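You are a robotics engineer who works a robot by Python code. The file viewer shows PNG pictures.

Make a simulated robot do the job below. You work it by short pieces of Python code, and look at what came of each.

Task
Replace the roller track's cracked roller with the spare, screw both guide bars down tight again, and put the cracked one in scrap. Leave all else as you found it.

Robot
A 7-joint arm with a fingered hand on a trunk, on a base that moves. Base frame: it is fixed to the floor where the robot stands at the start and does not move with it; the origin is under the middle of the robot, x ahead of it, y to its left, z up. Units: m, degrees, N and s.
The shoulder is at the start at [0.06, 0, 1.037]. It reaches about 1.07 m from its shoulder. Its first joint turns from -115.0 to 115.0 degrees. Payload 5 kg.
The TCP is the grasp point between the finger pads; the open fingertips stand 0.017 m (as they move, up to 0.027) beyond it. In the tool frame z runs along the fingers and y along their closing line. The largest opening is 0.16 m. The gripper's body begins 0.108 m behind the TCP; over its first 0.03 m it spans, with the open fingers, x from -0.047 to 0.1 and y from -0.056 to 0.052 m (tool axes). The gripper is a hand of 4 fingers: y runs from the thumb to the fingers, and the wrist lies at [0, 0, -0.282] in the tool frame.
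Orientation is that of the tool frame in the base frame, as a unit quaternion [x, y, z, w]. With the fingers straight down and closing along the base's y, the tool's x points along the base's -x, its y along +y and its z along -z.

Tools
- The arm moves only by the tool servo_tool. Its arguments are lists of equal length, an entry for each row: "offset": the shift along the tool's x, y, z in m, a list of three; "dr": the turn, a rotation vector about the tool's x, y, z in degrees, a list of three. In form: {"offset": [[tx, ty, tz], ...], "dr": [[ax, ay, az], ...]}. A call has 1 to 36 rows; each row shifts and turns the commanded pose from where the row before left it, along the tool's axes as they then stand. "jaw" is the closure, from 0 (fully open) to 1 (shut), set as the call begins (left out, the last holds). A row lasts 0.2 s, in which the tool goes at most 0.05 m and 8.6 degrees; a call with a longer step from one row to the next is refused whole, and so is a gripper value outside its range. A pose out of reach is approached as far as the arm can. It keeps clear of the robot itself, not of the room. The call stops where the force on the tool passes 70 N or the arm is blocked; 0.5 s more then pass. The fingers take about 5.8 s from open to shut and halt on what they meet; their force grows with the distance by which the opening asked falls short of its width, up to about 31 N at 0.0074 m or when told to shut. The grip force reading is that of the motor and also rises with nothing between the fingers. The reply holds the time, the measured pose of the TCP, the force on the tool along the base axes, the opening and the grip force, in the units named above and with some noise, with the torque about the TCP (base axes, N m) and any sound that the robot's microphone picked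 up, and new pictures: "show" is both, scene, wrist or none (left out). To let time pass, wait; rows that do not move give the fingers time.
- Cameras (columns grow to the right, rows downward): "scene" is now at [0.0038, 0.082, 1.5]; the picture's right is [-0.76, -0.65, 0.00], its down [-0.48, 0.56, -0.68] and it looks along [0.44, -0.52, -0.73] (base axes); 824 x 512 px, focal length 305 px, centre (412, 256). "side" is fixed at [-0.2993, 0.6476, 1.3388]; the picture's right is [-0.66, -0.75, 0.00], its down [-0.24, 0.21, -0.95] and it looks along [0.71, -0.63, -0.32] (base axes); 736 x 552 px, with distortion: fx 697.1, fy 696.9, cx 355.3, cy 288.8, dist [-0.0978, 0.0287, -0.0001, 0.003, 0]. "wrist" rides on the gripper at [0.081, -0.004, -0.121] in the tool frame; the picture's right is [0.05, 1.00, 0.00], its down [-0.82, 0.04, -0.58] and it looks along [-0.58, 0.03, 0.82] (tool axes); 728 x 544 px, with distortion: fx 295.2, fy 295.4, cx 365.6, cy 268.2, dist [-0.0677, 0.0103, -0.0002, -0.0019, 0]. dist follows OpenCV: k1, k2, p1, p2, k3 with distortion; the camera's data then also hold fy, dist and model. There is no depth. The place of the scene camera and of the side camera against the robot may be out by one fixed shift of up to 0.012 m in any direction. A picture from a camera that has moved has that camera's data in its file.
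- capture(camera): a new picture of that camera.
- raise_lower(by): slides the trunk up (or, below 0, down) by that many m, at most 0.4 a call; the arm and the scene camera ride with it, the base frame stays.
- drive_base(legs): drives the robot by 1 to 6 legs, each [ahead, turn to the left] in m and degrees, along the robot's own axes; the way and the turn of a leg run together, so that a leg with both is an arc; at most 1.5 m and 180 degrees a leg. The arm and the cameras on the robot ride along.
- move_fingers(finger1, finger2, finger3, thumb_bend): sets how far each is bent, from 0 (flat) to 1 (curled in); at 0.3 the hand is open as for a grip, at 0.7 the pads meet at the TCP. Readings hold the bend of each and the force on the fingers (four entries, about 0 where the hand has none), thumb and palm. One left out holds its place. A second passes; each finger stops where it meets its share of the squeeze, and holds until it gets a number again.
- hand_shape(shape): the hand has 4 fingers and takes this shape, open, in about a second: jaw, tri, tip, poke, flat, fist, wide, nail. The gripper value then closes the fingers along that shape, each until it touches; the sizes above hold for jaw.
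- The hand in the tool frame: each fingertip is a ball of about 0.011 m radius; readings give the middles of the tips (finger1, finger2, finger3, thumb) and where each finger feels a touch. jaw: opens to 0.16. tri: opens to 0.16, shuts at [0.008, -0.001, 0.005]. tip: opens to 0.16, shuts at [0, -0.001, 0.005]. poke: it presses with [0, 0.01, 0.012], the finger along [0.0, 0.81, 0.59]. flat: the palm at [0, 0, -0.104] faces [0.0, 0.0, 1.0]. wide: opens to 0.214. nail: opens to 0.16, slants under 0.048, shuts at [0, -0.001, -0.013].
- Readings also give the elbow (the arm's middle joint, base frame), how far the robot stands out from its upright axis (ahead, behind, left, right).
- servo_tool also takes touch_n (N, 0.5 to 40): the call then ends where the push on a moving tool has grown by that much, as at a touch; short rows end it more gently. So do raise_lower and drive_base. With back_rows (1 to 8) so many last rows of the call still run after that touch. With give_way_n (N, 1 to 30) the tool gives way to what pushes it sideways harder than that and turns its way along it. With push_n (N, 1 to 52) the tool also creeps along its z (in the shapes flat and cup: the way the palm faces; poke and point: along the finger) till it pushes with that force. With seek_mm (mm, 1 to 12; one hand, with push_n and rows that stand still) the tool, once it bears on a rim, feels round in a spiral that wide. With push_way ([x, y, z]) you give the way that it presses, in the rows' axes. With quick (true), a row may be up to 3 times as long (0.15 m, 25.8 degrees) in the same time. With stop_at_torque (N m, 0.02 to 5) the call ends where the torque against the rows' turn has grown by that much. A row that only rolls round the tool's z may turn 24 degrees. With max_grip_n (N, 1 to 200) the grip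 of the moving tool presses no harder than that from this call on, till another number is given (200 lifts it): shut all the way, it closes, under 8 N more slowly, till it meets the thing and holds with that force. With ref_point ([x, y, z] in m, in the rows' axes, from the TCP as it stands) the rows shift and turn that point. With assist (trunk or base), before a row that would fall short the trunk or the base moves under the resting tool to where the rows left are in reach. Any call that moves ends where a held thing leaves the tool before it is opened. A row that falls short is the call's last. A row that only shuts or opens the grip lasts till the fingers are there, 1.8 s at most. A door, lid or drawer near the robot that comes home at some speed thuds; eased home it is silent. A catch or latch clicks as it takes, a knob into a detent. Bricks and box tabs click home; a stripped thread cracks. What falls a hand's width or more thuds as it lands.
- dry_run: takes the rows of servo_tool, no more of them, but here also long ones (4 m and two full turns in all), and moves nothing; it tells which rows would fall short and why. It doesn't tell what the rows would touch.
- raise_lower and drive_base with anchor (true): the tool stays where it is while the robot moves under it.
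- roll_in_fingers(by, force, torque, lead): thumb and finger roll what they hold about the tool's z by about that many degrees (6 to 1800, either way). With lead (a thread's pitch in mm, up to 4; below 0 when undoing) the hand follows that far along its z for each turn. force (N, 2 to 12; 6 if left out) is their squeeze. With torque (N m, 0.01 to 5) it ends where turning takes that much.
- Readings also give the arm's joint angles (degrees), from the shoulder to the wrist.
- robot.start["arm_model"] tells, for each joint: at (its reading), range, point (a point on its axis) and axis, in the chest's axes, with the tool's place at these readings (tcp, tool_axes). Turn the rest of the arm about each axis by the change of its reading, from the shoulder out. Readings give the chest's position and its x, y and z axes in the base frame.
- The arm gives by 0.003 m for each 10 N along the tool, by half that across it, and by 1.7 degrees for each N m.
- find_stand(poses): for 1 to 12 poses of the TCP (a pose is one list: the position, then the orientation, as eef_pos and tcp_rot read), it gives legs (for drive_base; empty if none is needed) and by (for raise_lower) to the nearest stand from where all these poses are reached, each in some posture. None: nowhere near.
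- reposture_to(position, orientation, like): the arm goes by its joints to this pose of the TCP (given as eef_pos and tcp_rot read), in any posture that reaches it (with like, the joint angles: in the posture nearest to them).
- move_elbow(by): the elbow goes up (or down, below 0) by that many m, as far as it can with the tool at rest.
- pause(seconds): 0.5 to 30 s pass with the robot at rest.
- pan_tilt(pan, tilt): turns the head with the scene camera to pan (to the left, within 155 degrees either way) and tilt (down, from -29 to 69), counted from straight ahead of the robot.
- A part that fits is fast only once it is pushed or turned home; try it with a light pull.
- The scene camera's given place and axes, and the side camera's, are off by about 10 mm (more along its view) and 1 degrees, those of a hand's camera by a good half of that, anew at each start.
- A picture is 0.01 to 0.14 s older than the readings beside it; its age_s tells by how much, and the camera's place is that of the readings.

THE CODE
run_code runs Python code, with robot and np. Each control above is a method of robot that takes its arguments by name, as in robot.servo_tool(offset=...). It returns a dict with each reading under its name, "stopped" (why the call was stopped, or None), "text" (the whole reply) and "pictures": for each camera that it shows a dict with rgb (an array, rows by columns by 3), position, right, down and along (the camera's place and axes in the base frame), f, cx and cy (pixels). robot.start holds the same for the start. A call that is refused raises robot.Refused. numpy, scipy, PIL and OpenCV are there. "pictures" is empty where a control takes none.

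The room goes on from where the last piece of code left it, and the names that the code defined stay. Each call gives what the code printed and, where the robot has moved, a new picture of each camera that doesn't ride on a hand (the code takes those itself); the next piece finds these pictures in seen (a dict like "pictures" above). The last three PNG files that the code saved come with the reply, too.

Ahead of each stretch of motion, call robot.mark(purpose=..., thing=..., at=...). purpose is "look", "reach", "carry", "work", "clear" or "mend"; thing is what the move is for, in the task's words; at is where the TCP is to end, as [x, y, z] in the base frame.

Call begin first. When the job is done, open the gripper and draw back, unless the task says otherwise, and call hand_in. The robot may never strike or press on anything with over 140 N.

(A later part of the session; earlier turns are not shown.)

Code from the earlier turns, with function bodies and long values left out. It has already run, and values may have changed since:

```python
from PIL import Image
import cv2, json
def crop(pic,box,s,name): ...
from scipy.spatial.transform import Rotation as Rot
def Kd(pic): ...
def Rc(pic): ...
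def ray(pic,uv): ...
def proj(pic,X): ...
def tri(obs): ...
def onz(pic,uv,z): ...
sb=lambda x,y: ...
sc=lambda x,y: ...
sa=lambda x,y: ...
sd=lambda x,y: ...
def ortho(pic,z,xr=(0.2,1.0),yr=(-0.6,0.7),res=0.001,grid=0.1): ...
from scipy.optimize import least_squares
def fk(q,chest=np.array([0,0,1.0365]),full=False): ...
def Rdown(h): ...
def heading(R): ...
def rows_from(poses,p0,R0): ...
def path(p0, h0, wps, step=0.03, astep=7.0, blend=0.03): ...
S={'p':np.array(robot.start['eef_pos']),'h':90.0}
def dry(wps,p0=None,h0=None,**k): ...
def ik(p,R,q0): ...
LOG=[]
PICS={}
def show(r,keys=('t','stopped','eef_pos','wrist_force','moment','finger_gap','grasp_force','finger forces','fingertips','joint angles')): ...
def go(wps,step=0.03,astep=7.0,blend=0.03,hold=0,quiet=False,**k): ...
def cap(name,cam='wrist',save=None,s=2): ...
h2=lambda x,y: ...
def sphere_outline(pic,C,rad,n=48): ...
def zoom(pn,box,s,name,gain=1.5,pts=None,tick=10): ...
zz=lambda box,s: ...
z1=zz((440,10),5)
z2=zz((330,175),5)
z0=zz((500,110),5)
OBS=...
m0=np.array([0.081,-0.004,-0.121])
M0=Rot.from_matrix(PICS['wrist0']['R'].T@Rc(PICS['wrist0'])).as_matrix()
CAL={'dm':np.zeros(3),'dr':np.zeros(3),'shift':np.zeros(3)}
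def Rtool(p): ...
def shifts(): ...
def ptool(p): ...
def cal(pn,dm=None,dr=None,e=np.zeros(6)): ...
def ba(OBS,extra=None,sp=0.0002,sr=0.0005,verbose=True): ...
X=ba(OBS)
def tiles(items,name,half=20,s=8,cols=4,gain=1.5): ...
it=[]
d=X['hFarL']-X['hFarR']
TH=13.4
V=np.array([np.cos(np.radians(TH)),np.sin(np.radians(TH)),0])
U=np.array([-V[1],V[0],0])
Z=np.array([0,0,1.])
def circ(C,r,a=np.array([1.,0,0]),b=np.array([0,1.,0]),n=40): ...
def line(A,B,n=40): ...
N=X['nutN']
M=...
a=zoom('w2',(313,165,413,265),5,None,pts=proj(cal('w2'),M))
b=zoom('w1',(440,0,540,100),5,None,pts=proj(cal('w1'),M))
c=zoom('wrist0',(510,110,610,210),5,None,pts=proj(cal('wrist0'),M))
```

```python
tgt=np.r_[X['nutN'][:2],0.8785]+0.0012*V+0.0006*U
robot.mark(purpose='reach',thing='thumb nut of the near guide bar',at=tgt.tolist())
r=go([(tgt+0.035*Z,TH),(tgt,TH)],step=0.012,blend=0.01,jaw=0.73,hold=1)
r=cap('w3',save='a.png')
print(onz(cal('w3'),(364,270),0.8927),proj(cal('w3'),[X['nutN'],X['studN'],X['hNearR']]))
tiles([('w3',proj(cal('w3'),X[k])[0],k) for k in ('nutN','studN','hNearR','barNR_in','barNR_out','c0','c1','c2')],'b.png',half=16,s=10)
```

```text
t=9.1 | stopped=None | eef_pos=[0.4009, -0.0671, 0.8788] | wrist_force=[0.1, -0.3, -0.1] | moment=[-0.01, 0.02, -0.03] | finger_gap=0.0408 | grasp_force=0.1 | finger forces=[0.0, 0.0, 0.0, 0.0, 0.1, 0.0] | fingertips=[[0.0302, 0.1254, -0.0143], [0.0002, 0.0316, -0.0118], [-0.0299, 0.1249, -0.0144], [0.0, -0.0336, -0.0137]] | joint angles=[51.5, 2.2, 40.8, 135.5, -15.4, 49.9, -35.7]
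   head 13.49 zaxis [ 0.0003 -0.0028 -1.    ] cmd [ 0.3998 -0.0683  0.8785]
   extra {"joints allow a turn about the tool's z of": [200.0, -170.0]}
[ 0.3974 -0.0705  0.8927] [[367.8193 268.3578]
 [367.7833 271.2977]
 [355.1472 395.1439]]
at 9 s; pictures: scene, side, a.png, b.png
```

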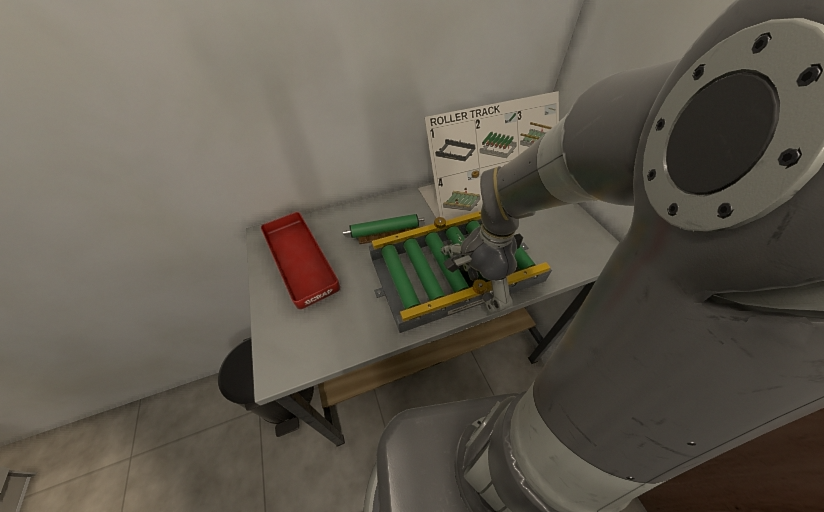

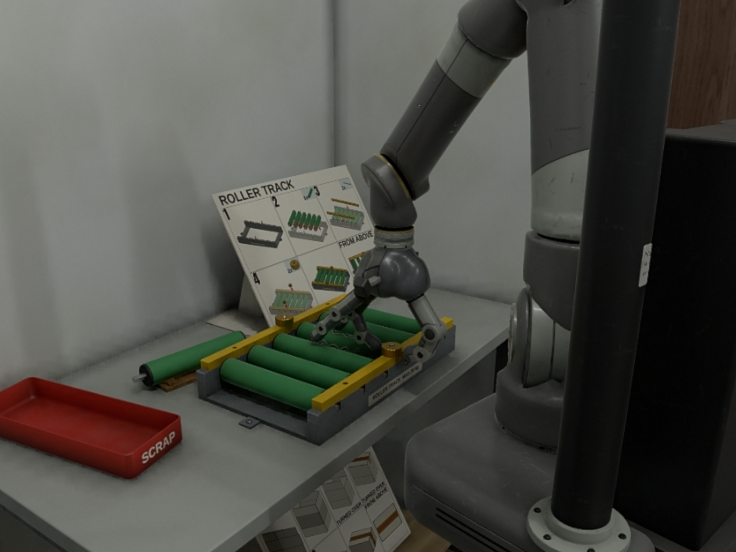

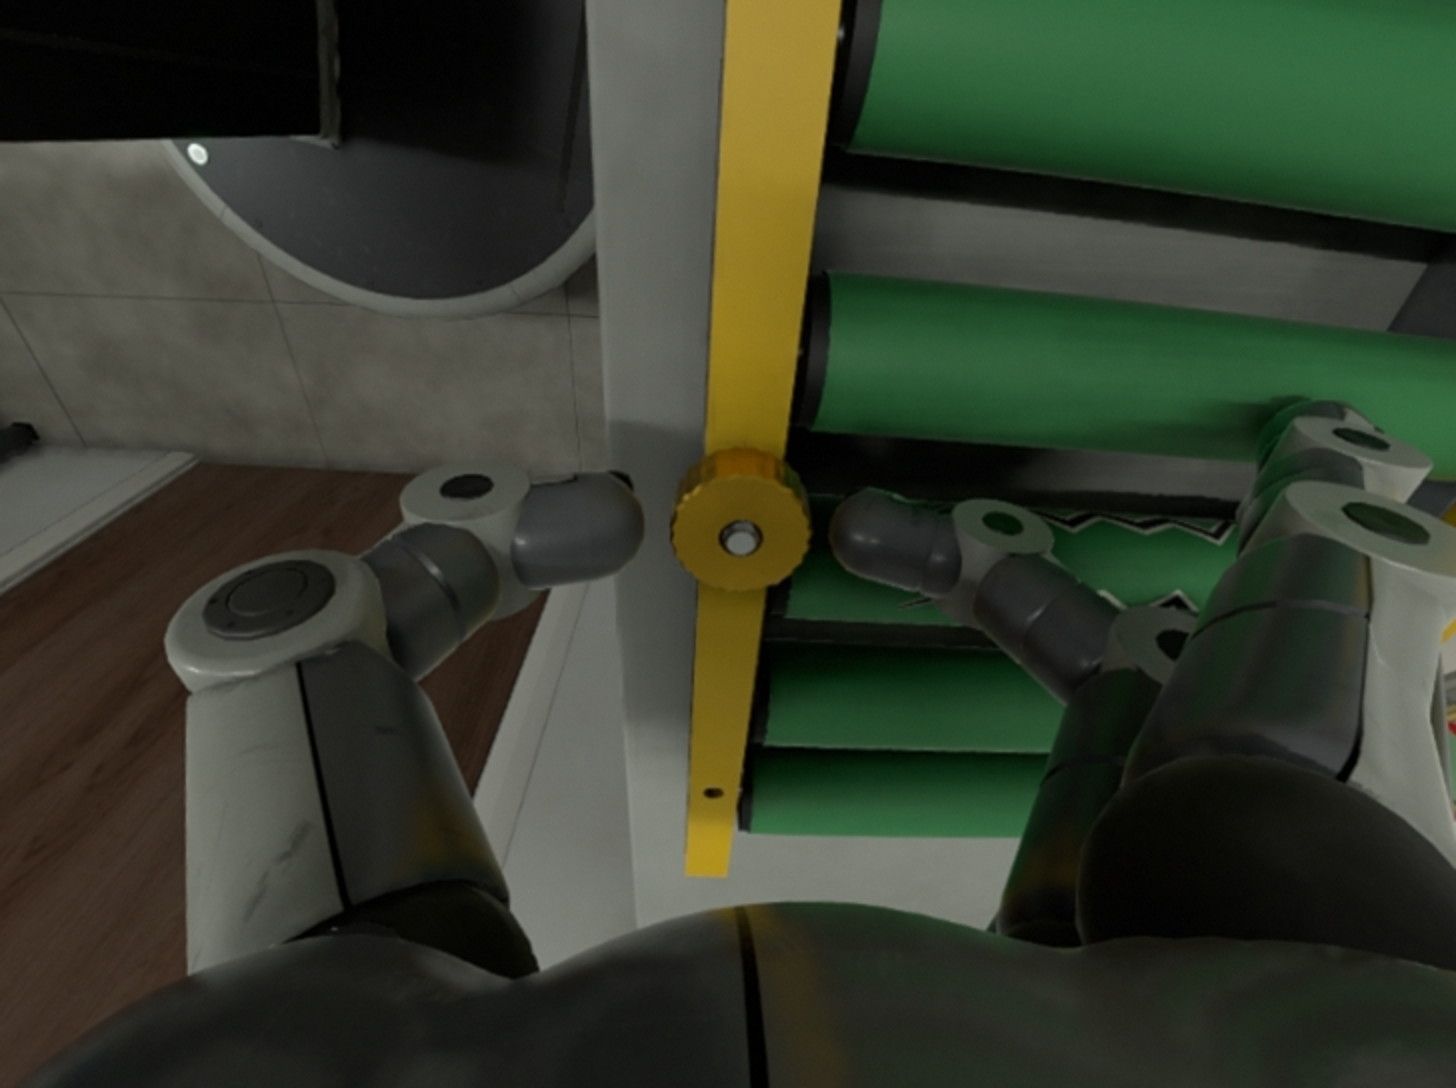

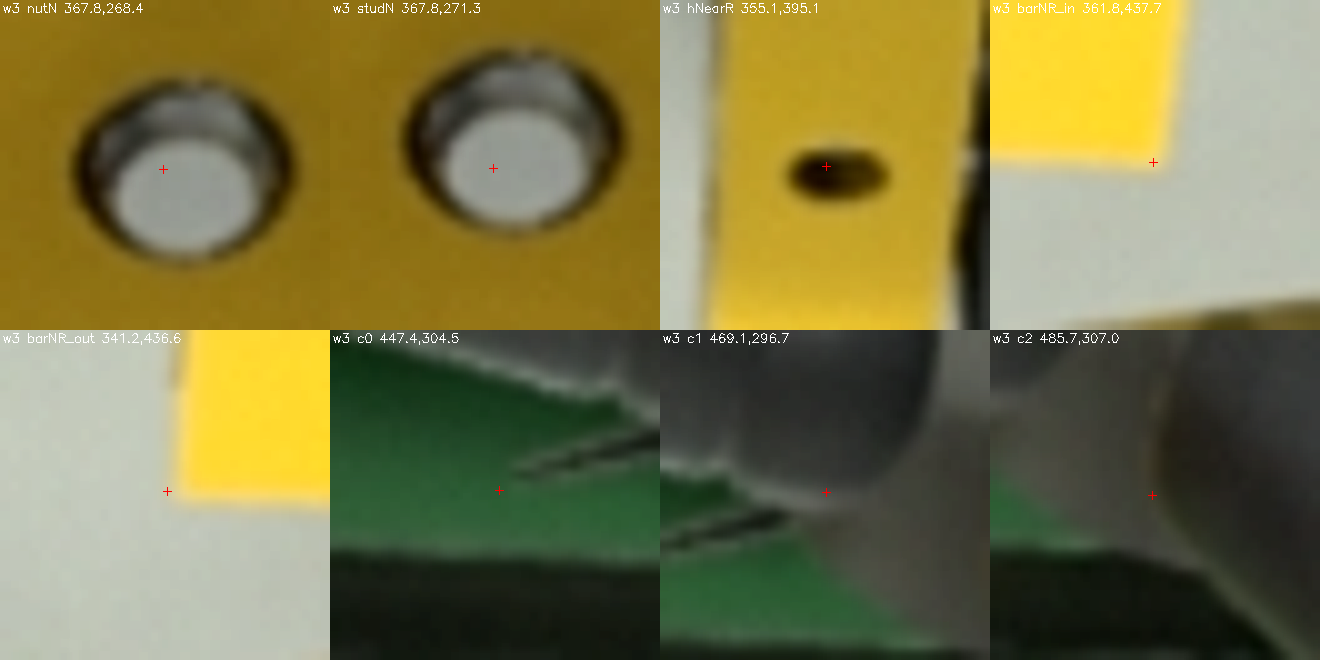

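```python
OBS+=[('w3',(369.9,268.7),'nutN'),('w3',(370.1,271.2),'studN'),('w3',(356.2,396.0),'hNearR'),('w3',(363.2,438.4),'barNR_in'),('w3',(342.3,437.4),'barNR_out')]
tgt=S['p']-0.002*Z
robot.mark(purpose='work',thing='thumb nut of the near guide bar',at=tgt.tolist())
r=go([(tgt,TH)])
cap('w4')
r=robot.roll_in_fingers(by=-360,force=8,lead=-1.5);LOG.append(r);show(r);print(r['text'])
cap('w5')
a=zoom('w4',(270,200,470,320),5,None);b=zoom('w5',(270,200,470,320),5,None);Image.fromarray(np.vstack([a,b])).save('a.png')
```

```text
t=9.6 | stopped=None | eef_pos=[0.4, -0.0685, 0.8773] | wrist_force=[0.3, -0.4, -0.2] | moment=[0.02, -0.01, -0.01] | finger_gap=0.0408 | grasp_force=0.0 | finger forces=[0.0, 0.0, 0.0, 0.0, 0.1, 0.1] | fingertips=[[0.0302, 0.1254, -0.0143], [0.0002, 0.0316, -0.0118], [-0.0299, 0.1249, -0.0144], [0.0, -0.0336, -0.0137]] | joint angles=[51.5, 2.5, 40.8, 135.6, -15.6, 49.5, -35.3]
   head 13.65 zaxis [ 0.0003 -0.0028 -1.    ] cmd [ 0.3998 -0.0683  0.8765]
   extra {"joints allow a turn about the tool's z of": [200.0, -170.0]}
t=39.2 | stopped=the grip shut on nothing | eef_pos=[0.4265, -0.0633, 0.8909] | wrist_force=[0.4, -2.7, -0.7] | moment=[0.0, -0.01, 0.05] | finger_gap=0.0 | grasp_force=30.8 | finger forces=[0.0, 0.0, 0.0, 0.0, 0.0, 0.0] | fingertips=[[0.0301, 0.0954, 0.0039], [0.0001, -0.0067, -0.0185], [-0.03, 0.0963, 0.0043], [-0.0006, -0.0253, -0.0135]] | joint angles=[44.6, 1.1, 33.9, 134.1, -11.5, 48.0, -92.3]
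   head 68.50 zaxis [ 0.0693  0.0112 -0.9975] cmd [ 0.3998 -0.0683  0.8765]
   extra {'mean force': [0.97, -2.1, 0.09], 'fingers rolled': -107.0, 'strokes': 4}
t: 39.2
eef_pos: [0.4265, -0.0633, 0.8909]
tcp_rot: [0.187, 0.982, 0.012, 0.033]
wrist_force: [0.4, -2.7, -0.7]
mean force: [0.97, -2.1, 0.09]
moment: [0.0, -0.01, 0.05]
finger_gap: 0.0
grasp_force: 30.8
shape: nail
bend: [0.26, 0.82, 0.26, 0.52]
finger forces: [0.0, 0.0, 0.0, 0.0, 0.0, 0.0]
fingertips: [[0.0301, 0.0954, 0.0039], [0.0001, -0.0067, -0.0185], [-0.03, 0.0963, 0.0043], [-0.0006, -0.0253, -0.0135]]
joint angles: [44.6, 1.1, 33.9, 134.1, -11.5, 48.0, -92.3]
elbow: [0.1056, -0.012, 1.4245]
trunk travel left (down, up): [-0.646, 0.344]
robot x, y, heading: [0.0037, 0.0022, 0.2]
stands out: [0.504, 0.302, 0.345, 0.345]
chest position: [0.0019, -0.0002, 1.0358]
chest axes: [[1.0, 0.0018, -0.0001], [-0.0018, 1.0, 0.0003], [0.0001, -0.0003, 1.0]]
head pan, tilt: [-8.0, 50.0]
fingers rolled: -107.0
strokes: 4
stopped: the grip shut on nothing
at 39 s; pictures: scene, side, a.png
```

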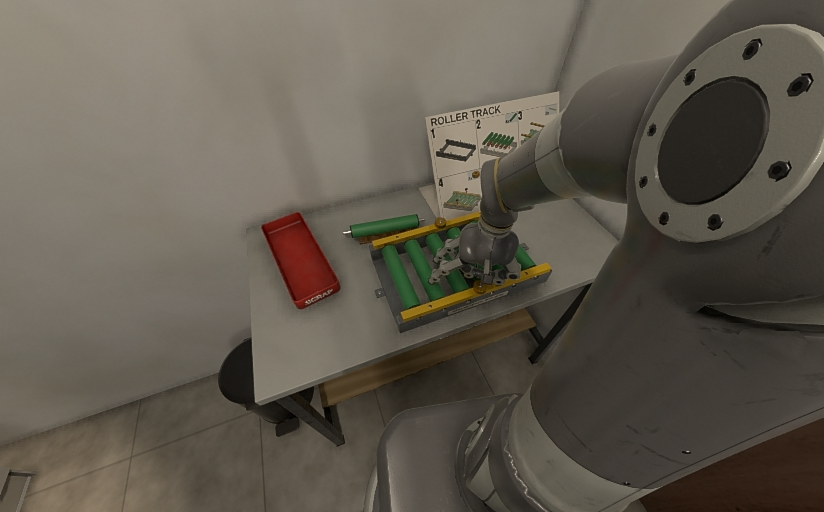

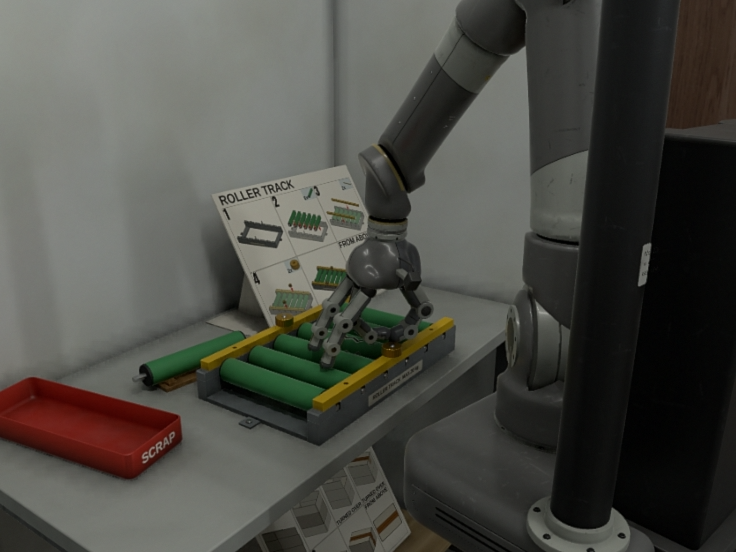

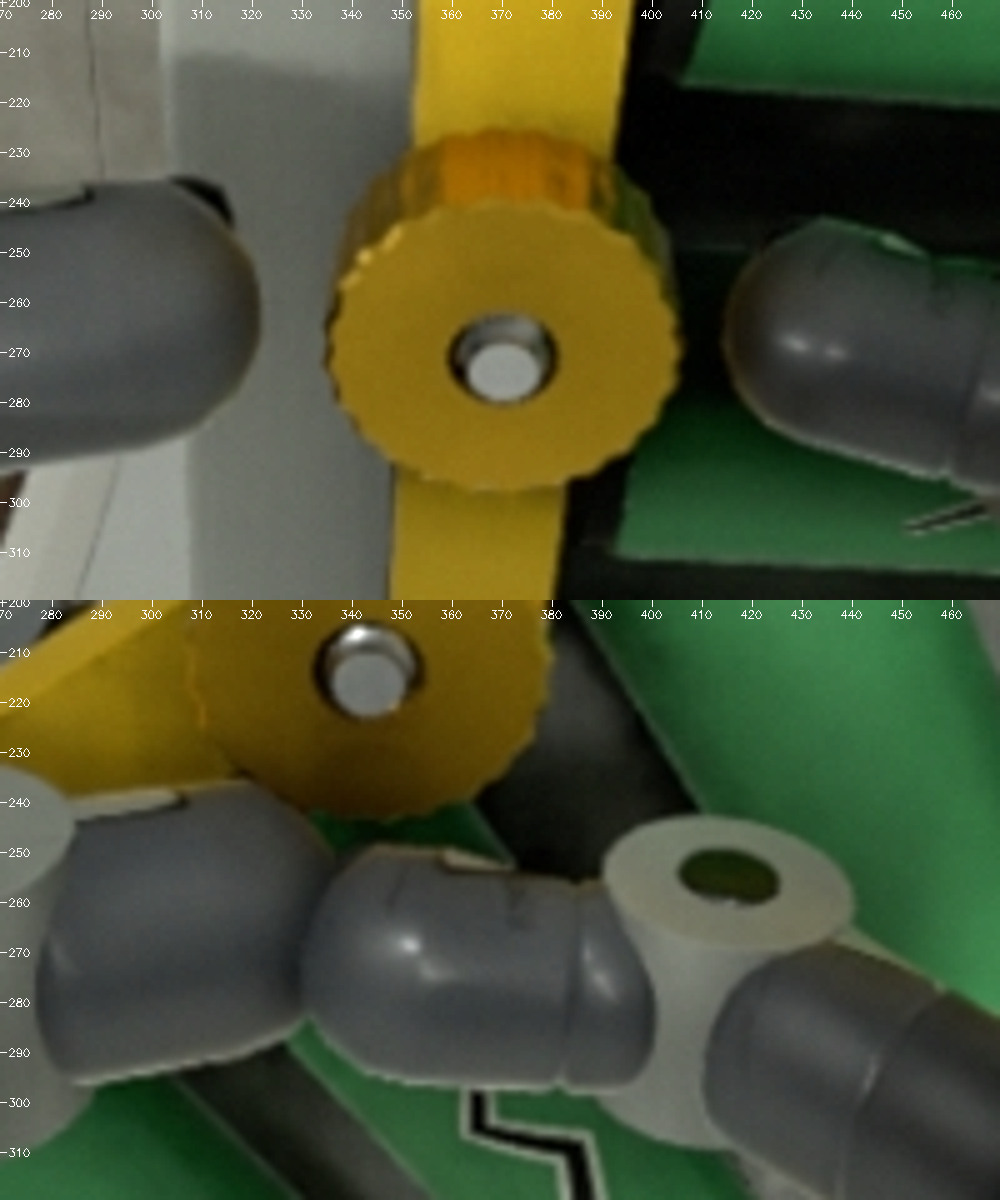

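```python
crop(PICS['w5'],(0,0,728,544),2,'a.png')
crop(seen['side'],(270,230,470,400),6,'b.png')
N=X['nutN']
M=np.vstack([circ(N,0.016),circ(N,0.0047),circ(X['studN'],0.003)]+[line(N-0.0135*Z+s*0.009*V-0.19*U-h*Z,N-0.0135*Z+s*0.009*V+0.19*U-h*Z,120) for s in(-1,1) for h in (0,)])
zoom('w5',(280,150,410,270),8,'c.png',pts=proj(cal('w5'),M))
print(shifts())
```

```text
[[ 0.0024 -0.0009  0.0016]
 [ 0.0014  0.0006  0.0021]
 [ 0.0029  0.0005  0.0009]
 [ 0.0016 -0.0002  0.0026]
 [ 0.0015  0.0004  0.0007]
 [-0.0001 -0.0009  0.0029]]
at 39 s; pictures: a.png, b.png, c.png
```

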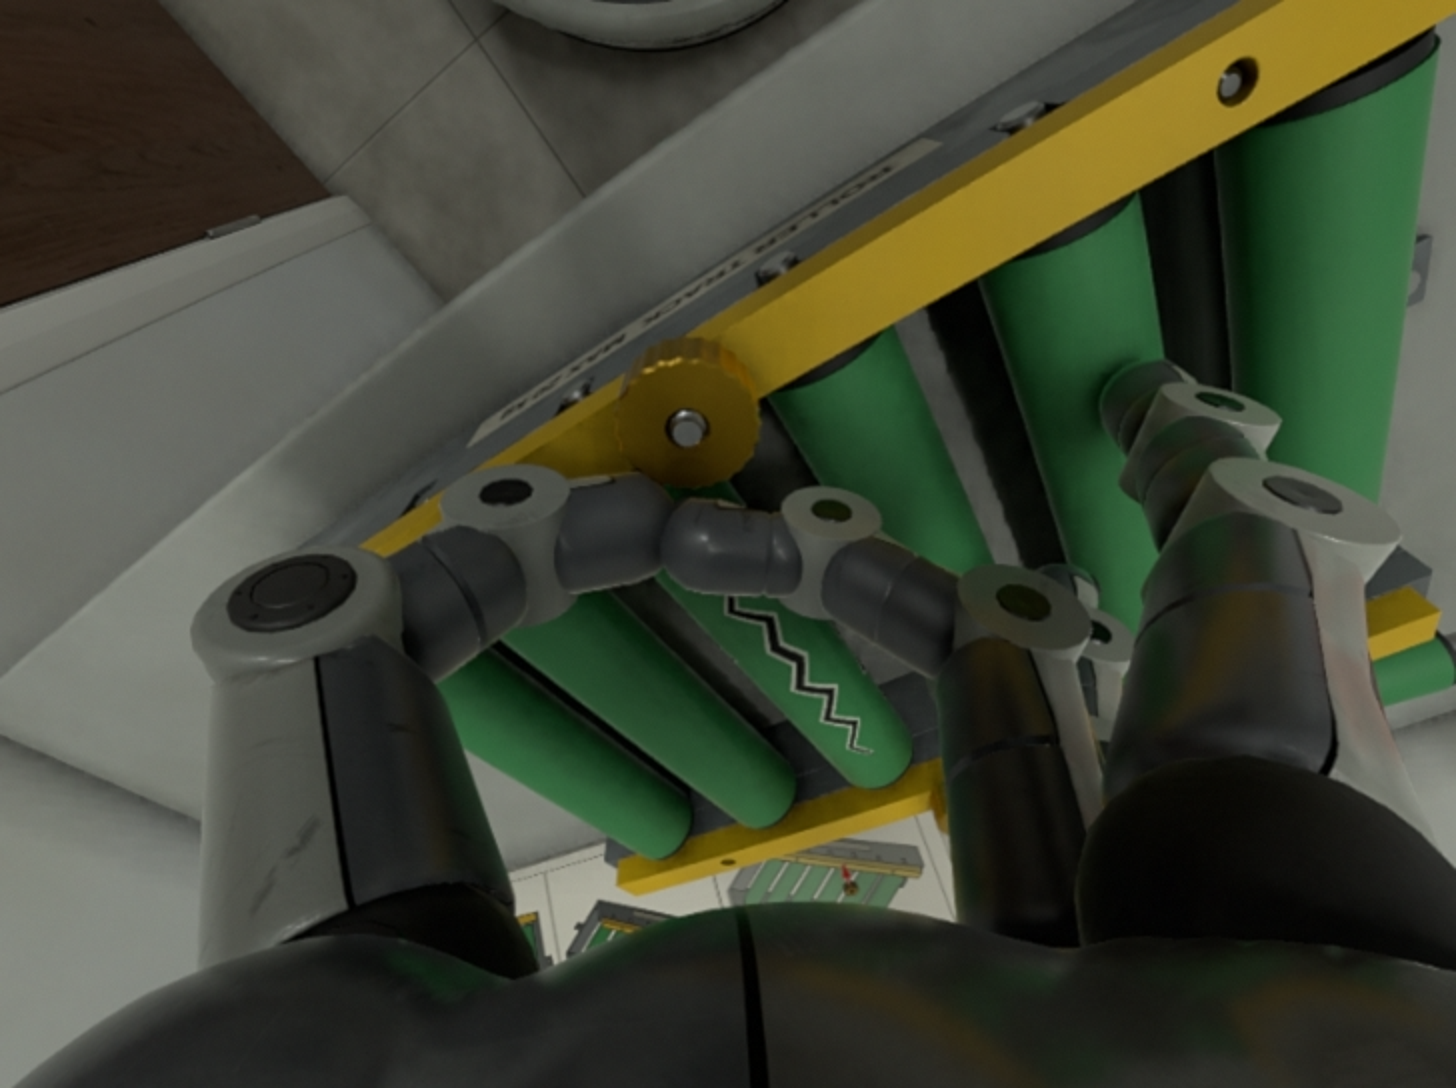

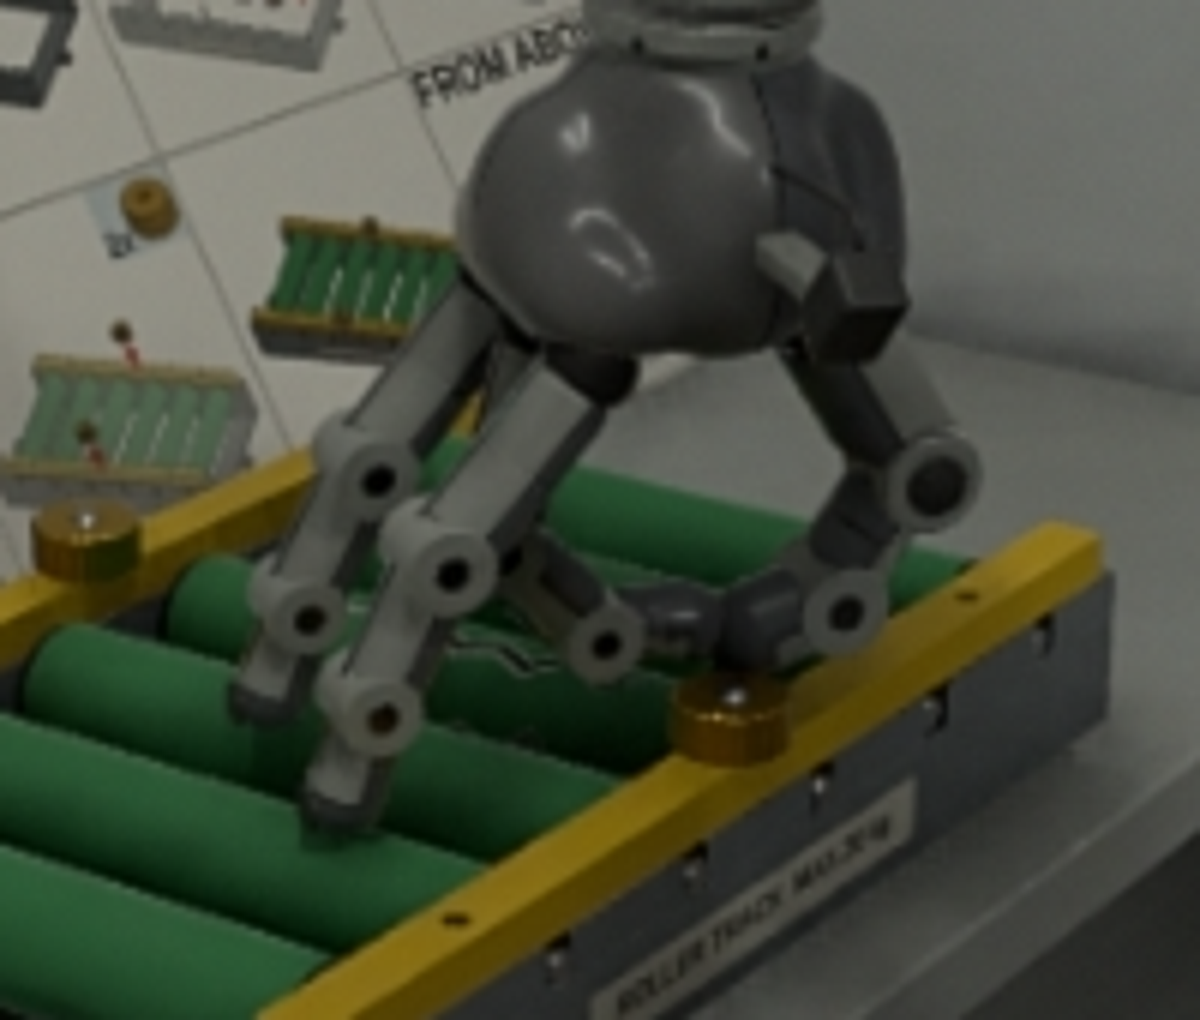

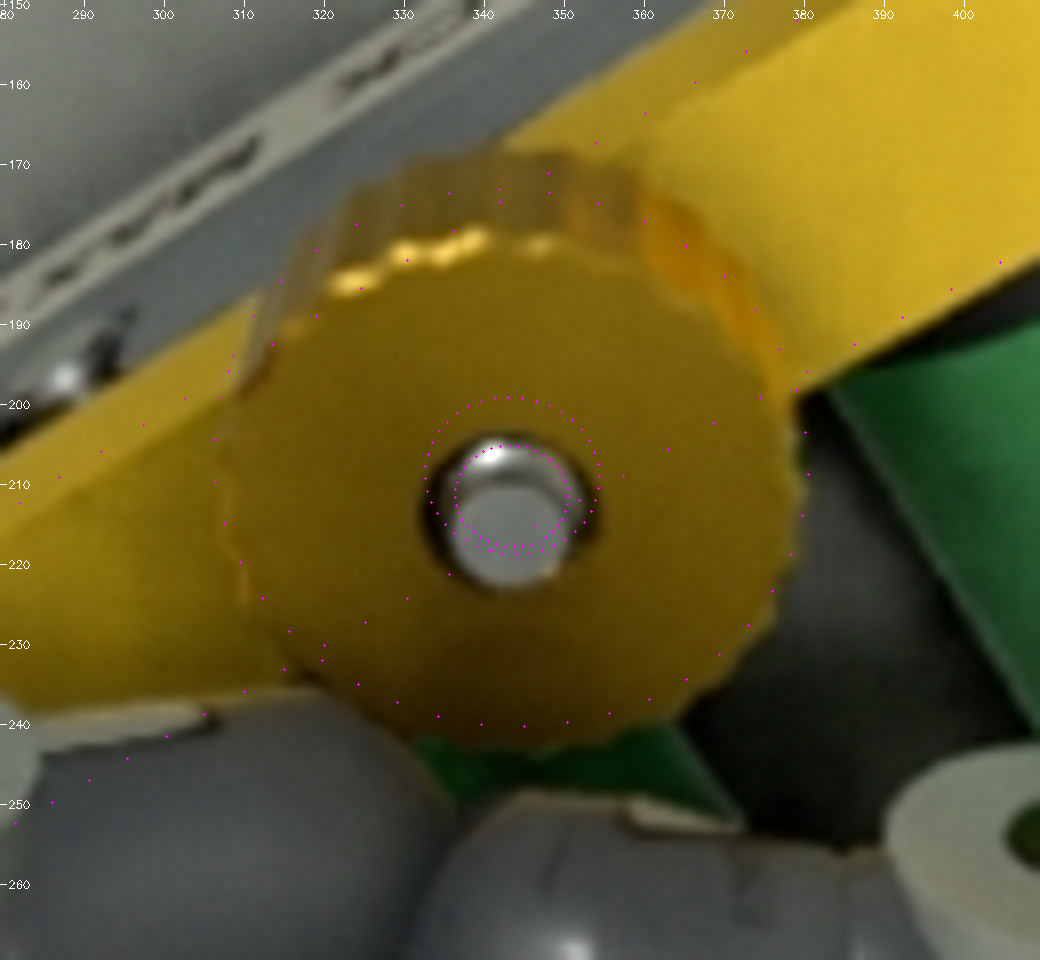

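```python
def go_from(p0,R0,p1,h1,n,lift=None,**k):
    R1=Rdown(h1);rv=Rot.from_matrix(R0.T@R1).as_rotvec();ps=[]
    if lift:
        ps=[(p0+lift*Z*f,R0) for f in (0.3,1.0)];pa=p0+lift*Z
    else: pa=p0
    v=np.array([min(1,(i+1)/2,(n-i)/3) for i in range(n)]);s=np.cumsum(v)/v.sum()
    ps+=[(pa+(p1-pa)*f,R0@Rot.from_rotvec(rv*f).as_matrix()) for f in s]
    off,dr=rows_from(ps,p0,R0);r=robot.servo_tool(offset=off,dr=dr,**k);LOG.append(r);S['p']=np.array(p1);S['h']=h1;show(r);return r
NN=np.array([0.3996,-0.0690,0.0])
robot.mark(purpose='mend',thing='thumb nut of the near guide bar',at=(NN+0.893*Z).tolist())
r=go_from(np.array(LOG[-1]['eef_pos']),Rtool(PICS['w5']),NN+0.928*Z,TH-35,13,lift=0.018)
r=robot.hand_shape(shape='tip');LOG.append(r);show(r)
cap('w6',save='a.png');print(heading(Rtool(PICS['w6'])),Rtool(PICS['w6'])[:,2],ptool(PICS['w6']))
key='fingertips at the last pose, as now bent (base frame)'
for o in ([0,0,0],[0,0,0],[1,0,0],[0,1,0],[0,0,1]):
    d=robot.dry_run(offset=[o],dr=[[0,0,0]]);print(d.get(key))
```

```text
t=42.7 | stopped=None | eef_pos=[0.3983, -0.0668, 0.9291] | wrist_force=[-0.2, -1.2, 0.1] | moment=[-0.02, 0.02, -0.03] | finger_gap=0.0 | grasp_force=3.1 | finger forces=[0.0, 0.0, 0.0, 0.0, 0.1, 0.0] | fingertips=[[0.0305, 0.1114, -0.0035], [0.0005, 0.0062, -0.0118], [-0.0301, 0.1102, -0.0044], [0.0001, -0.0132, -0.0144]] | joint angles=[46.2, -5.0, 33.5, 132.8, -12.5, 60.0, -9.6]
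   head -21.60 zaxis [ 0.0028 -0.0005 -1.    ] cmd [ 0.3996 -0.069   0.928 ]
   extra {"joints allow a turn about the tool's z of": [200.0, -160.0]}
t=43.6 | stopped=None | eef_pos=[0.3983, -0.0666, 0.9291] | wrist_force=[-1.1, -0.4, 0.2] | moment=[-0.02, 0.02, -0.02] | finger_gap=0.1585 | grasp_force=0.0 | finger forces=[0.0, 0.0, 0.0, 0.0, 0.0, 0.1] | fingertips=[[0.03, 0.125, -0.0153], [-0.0005, 0.086, 0.0076], [-0.0291, 0.1242, -0.0147], [-0.0004, -0.089, 0.0046]] | joint angles=[46.2, -5.0, 33.5, 132.8, -12.5, 60.0, -9.7]
   head -21.44 zaxis [ 0.0028 -0.0005 -1.    ] cmd [ 0.3996 -0.069   0.928 ]
-21.45626522058533 [ 0.0029  0.0006 -1.    ] [ 0.3974 -0.0672  0.9295]
[[0.526, -0.086, 0.944], [0.478, -0.099, 0.921], [0.503, -0.141, 0.944], [0.316, -0.035, 0.924]]
[[0.526, -0.086, 0.944], [0.478, -0.099, 0.921], [0.503, -0.141, 0.944], [0.316, -0.035, 0.924]]
[[0.893, 0.845, 0.944], [0.845, 0.831, 0.921], [0.87, 0.789, 0.944], [0.683, 0.895, 0.924]]
[[1.456, -0.453, 0.945], [1.409, -0.466, 0.922], [1.433, -0.508, 0.945], [1.246, -0.402, 0.925]]
[[0.526, -0.086, -0.056], [0.479, -0.1, -0.079], [0.503, -0.141, -0.056], [0.316, -0.035, -0.076]]
at 44 s; pictures: scene, side, a.png
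```

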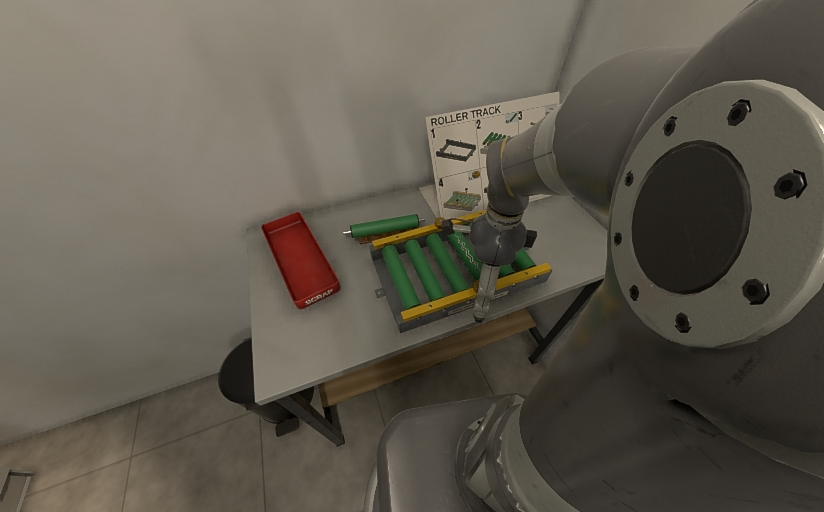

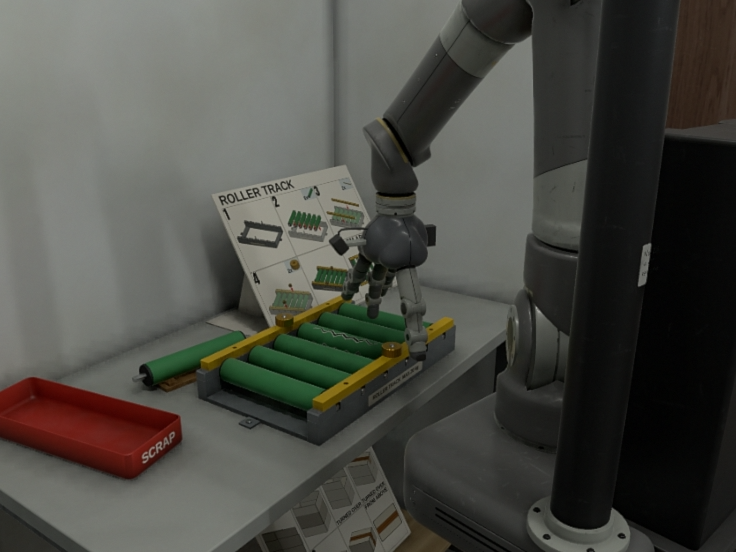

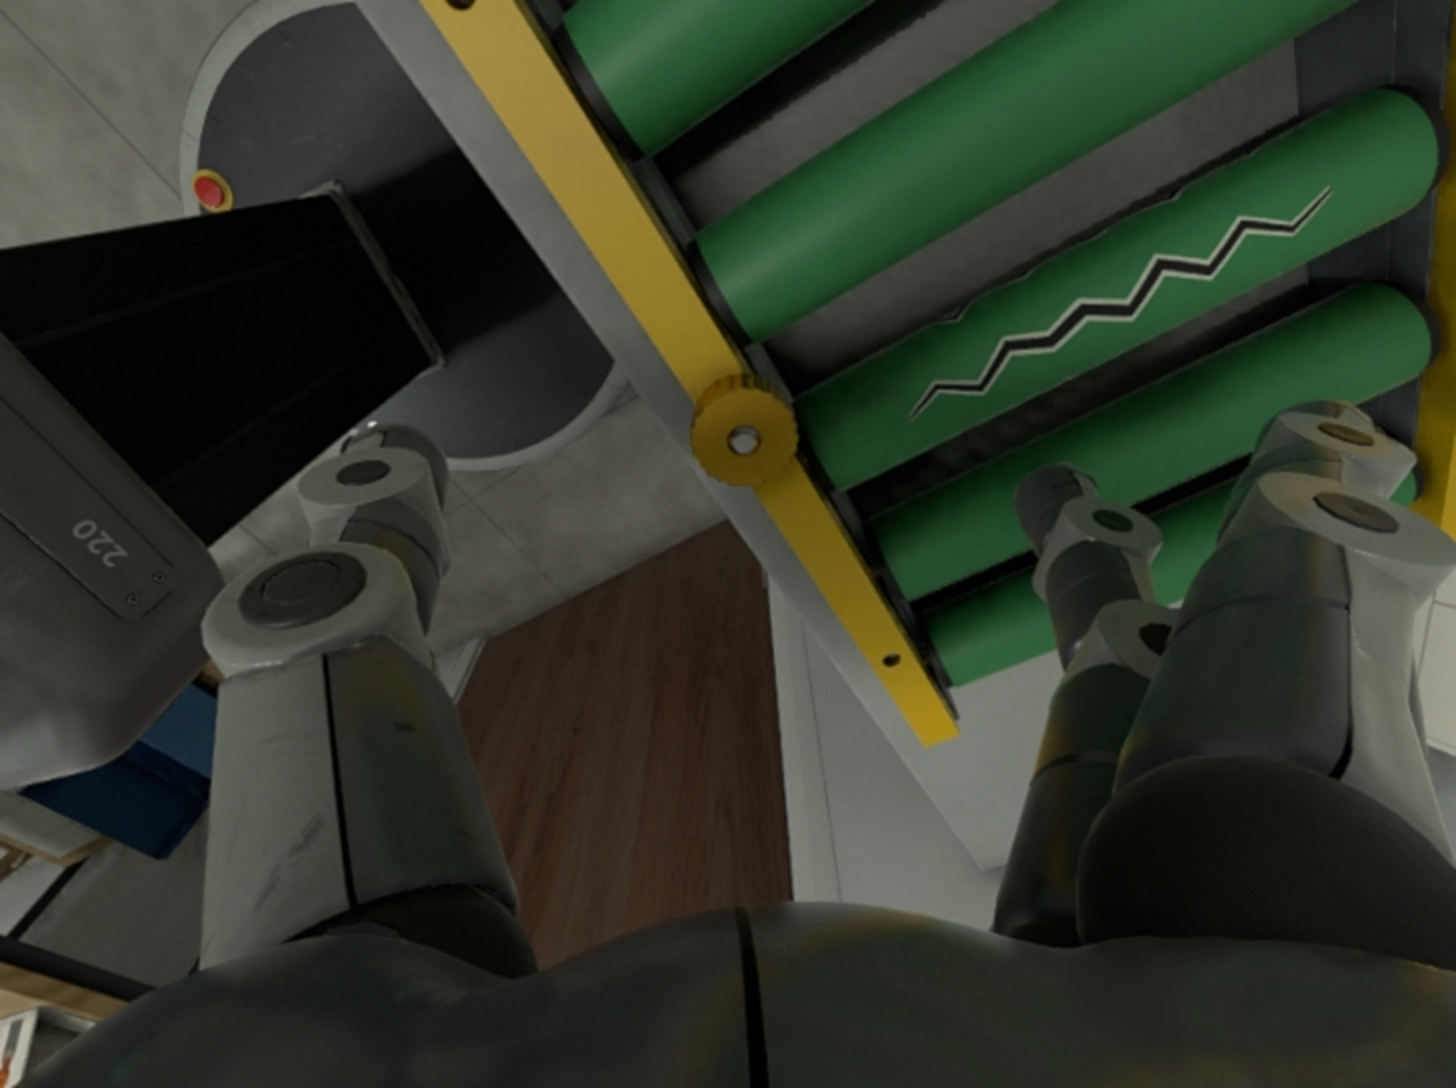

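```python
def sync(pr=True):
    tips=np.array(LOG[-1]['fingertips']);A=[];B=[]
    for o in ([1.0003,0,0],[-1.0007,0,0],[0,1.0001,0],[0,-1.0005,0],[0,0,1.0002],[0,0,-1.0006]):
        d=robot.dry_run(offset=[o],dr=[[0,0,0]]);A.append(tips+o);B.append(d[key])
    A=np.vstack(A);B=np.vstack(B);R=Rot.align_vectors(B-B.mean(0),A-A.mean(0))[0].as_matrix()
    S['p']=B.mean(0)-R@A.mean(0);S['R']=R;h=heading(R);S['h']=h+360*round((S['h']-h)/360)
    if pr:print('cmd',S['p'],round(S['h'],2),R[:,2])
sync()
def go(wps,step=0.03,astep=7.0,blend=0.03,hold=0,quiet=False,**k):
    ps=path(S['p'],S['h'],wps,step,astep,blend)
    off,dr=rows_from(ps,S['p'],S['R'])
    off+=[[0,0,0]]*hold;dr+=[[0,0,0]]*hold
    assert len(off)<=36,len(off)
    r=robot.servo_tool(offset=off,dr=dr,**k);LOG.append(r)
    S['h']=wps[-1][1];sync(False)
    if not quiet:show(r)
    return r
def show(r):
    R=Rot.from_quat(r['tcp_rot']).as_matrix()
    print('t',r['t'],'STOP:' if r['stopped'] else '',r['stopped'] or '','eef',r['eef_pos'],'cmd',S['p'],'h %.1f'%heading(R),'F',r.get('mean force',r['wrist_force']),'M',r['moment'],'gap',r['finger_gap'],'gf',r['grasp_force'])
    print('    ff',r['finger forces'],'tips',r['fingertips'][1],r['fingertips'][3],'q',r['joint angles'],'z',R[:2,2])
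    std={'stopped','text','t','eef_pos','tcp_rot','wrist_force','moment','finger_gap','grasp_force','shape','bend','finger forces','fingertips','joint angles','elbow','trunk travel left (down, up)','robot x, y, heading','stands out','chest position','chest axes','head pan, tilt','pictures','mean force',"joints allow a turn about the tool's z of"}
    ex={k:v for k,v in r.items() if k not in std}
    if ex:print('    extra',ex)
X['hNearL']=2*X['nutN']-X['hNearR'];X['hNearL'][2]=X['hNearR'][2]
tiles([('w6',proj(cal('w6'),X[k])[0],k) for k in ('nutN','studN','hNearR','barNR_in','barNR_out','c2','c3','c7','c9','c10')]+[('w5',proj(cal('w5'),X[k])[0],k) for k in ('nutN','hNearL','hFarR','c7','c9')],'b.png',half=14,s=10,cols=5)
```

```text
cmd [ 0.3984 -0.0677  0.929 ] -21.53 [ 0.0006 -0.0002 -1.    ]
at 44 s; pictures: scene, side, b.png
```

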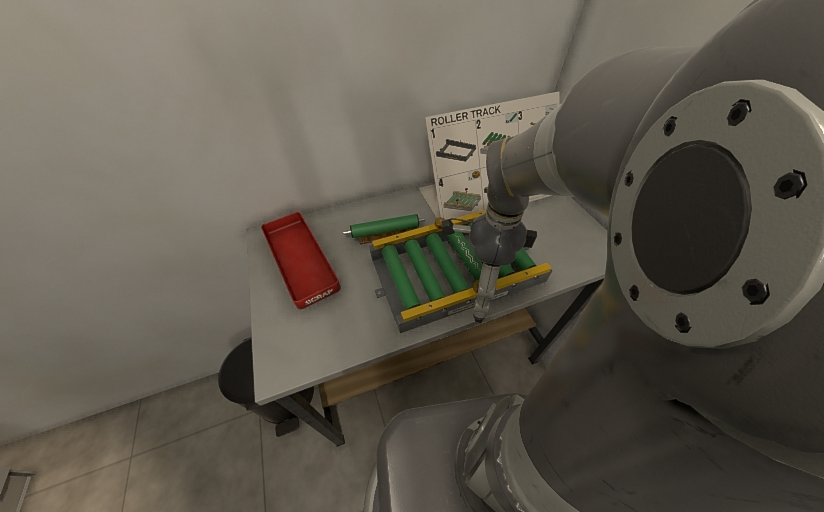

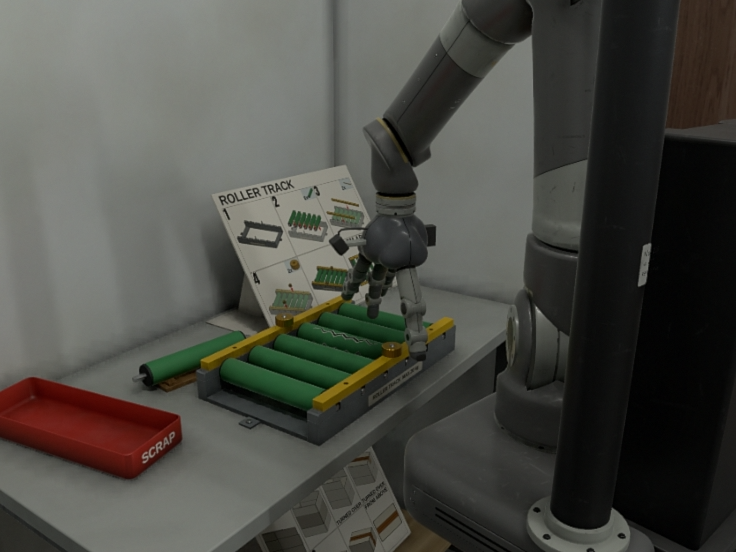

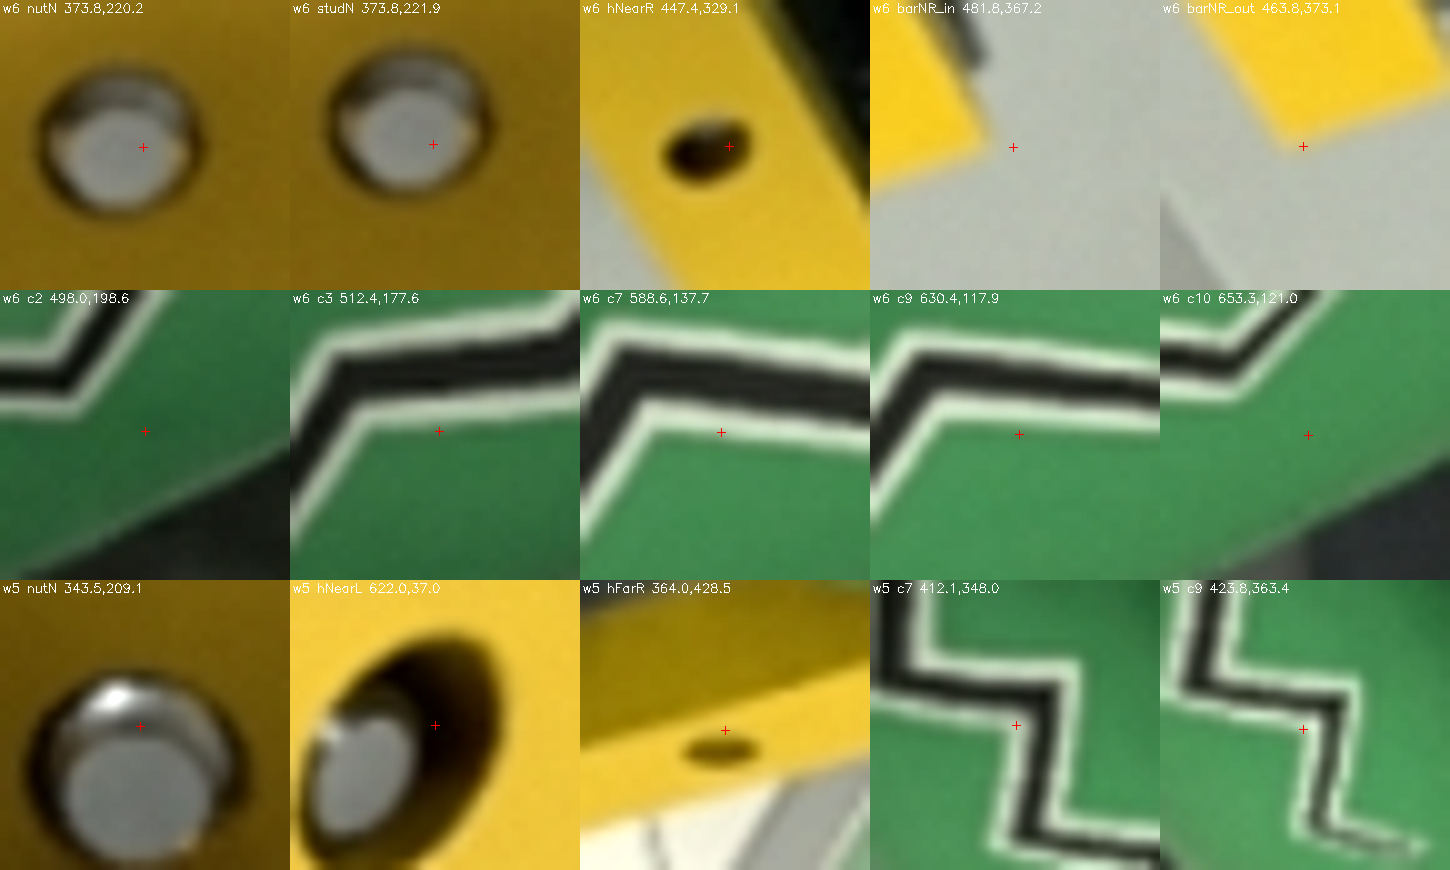

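```python
OBS+=[('w6',(371.6,219.8),'nutN'),('w6',(371.6,221.2),'studN'),('w6',(445.3,329.7),'hNearR'),('w6',(479.7,367.5),'barNR_in'),('w6',(462.1,373.8),'barNR_out'),
('w5',(343.2,213.2),'nutN'),('w5',(343.3,216.3),'studN'),('w5',(363.5,430.6),'hFarR'),('w1',(494.3,295.4),'hFarR')]
CAL['shift']=shifts().mean(0);print(CAL['shift'])
X=ba(OBS,sp=0.0007,sr=0.002)
def intool(pn,uv,z):
    p=PICS[pn];return Rtool(p).T@(onz(cal(pn),uv,z)-ptool(p))
print(onz(cal('w6'),(371.6,219.8),X['nutN'][2])-ptool(PICS['w6'])+S['p'])
print(onz(cal('w3'),(369.9,268.7),X['nutN'][2])-ptool(PICS['w3'])+np.array([0.3998,-0.0683,0.8785]))
it=[]
for pn,i in [('wrist0',3),('wrist0',1),('w6',3),('w6',1),('w1',3),('w1',1),('w3',3),('w3',1)]:
    p=cal(pn);C=ptool(PICS[pn])+Rtool(PICS[pn])@p['tips'][i];it.append((pn,proj(p,C)[0],str(i),sphere_outline(p,C,0.011)))
tiles(it,'b.png',half=40,s=4,cols=4,gain=2)
```

```text
[ 0.0016 -0.0002  0.0018]
rms px 0.15346770738576096 max 0.5223833861193157
dm [-0.0054 -0.0016  0.0005] [0.0012 0.0009 0.0039] dr [ 0.0115  0.3033 -0.3337] [0.1411 0.2152 0.2012]
barNR_in [ 0.4516 -0.2501  0.8792] [0.0008 0.0009 0.004 ]
barNR_out [ 0.4341 -0.2543  0.8789] [0.0008 0.001  0.004 ]
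c0 [ 0.455  -0.0896  0.8757] [0.0007 0.0008 0.0041]
c1 [ 0.4651 -0.0817  0.8743] [0.0008 0.0008 0.0042]
c10 [ 0.5703 -0.0641  0.875 ] [0.0011 0.0007 0.0041]
c11 [ 0.5798 -0.0567  0.8742] [0.0011 0.0007 0.0042]
c2 [ 0.4781 -0.0857  0.8748] [0.0008 0.0008 0.0042]
c3 [ 0.4882 -0.0747  0.8737] [0.0007 0.0007 0.0041]
c4 [ 0.5008 -0.0771  0.8747] [0.0008 0.0008 0.0042]
c7 [ 0.534  -0.0637  0.8733] [0.0009 0.0007 0.0041]
c8 [ 0.5468 -0.0693  0.8746] [0.0009 0.0007 0.0041]
c9 [ 0.5579 -0.0593  0.8731] [0.001  0.0007 0.0041]
cardBR [ 0.7571 -0.4462  0.8227] [0.0019 0.0017 0.0046]
hFarR [ 0.6433 -0.1391  0.8791] [0.0016 0.0009 0.0043]
hNearR [ 0.4281 -0.1883  0.8786] [0.0007 0.0009 0.004 ]
nutN [ 0.4007 -0.0674  0.8918] [0.0007 0.0007 0.0041]
studN [ 0.4008 -0.0673  0.8941] [0.0007 0.0007 0.0041]
tabR [ 0.5553 -0.2495  0.8224] [0.001  0.001  0.0042]
[ 0.4006 -0.0685  0.8916]
[ 0.4005 -0.0683  0.8907]
at 44 s; pictures: b.png
```

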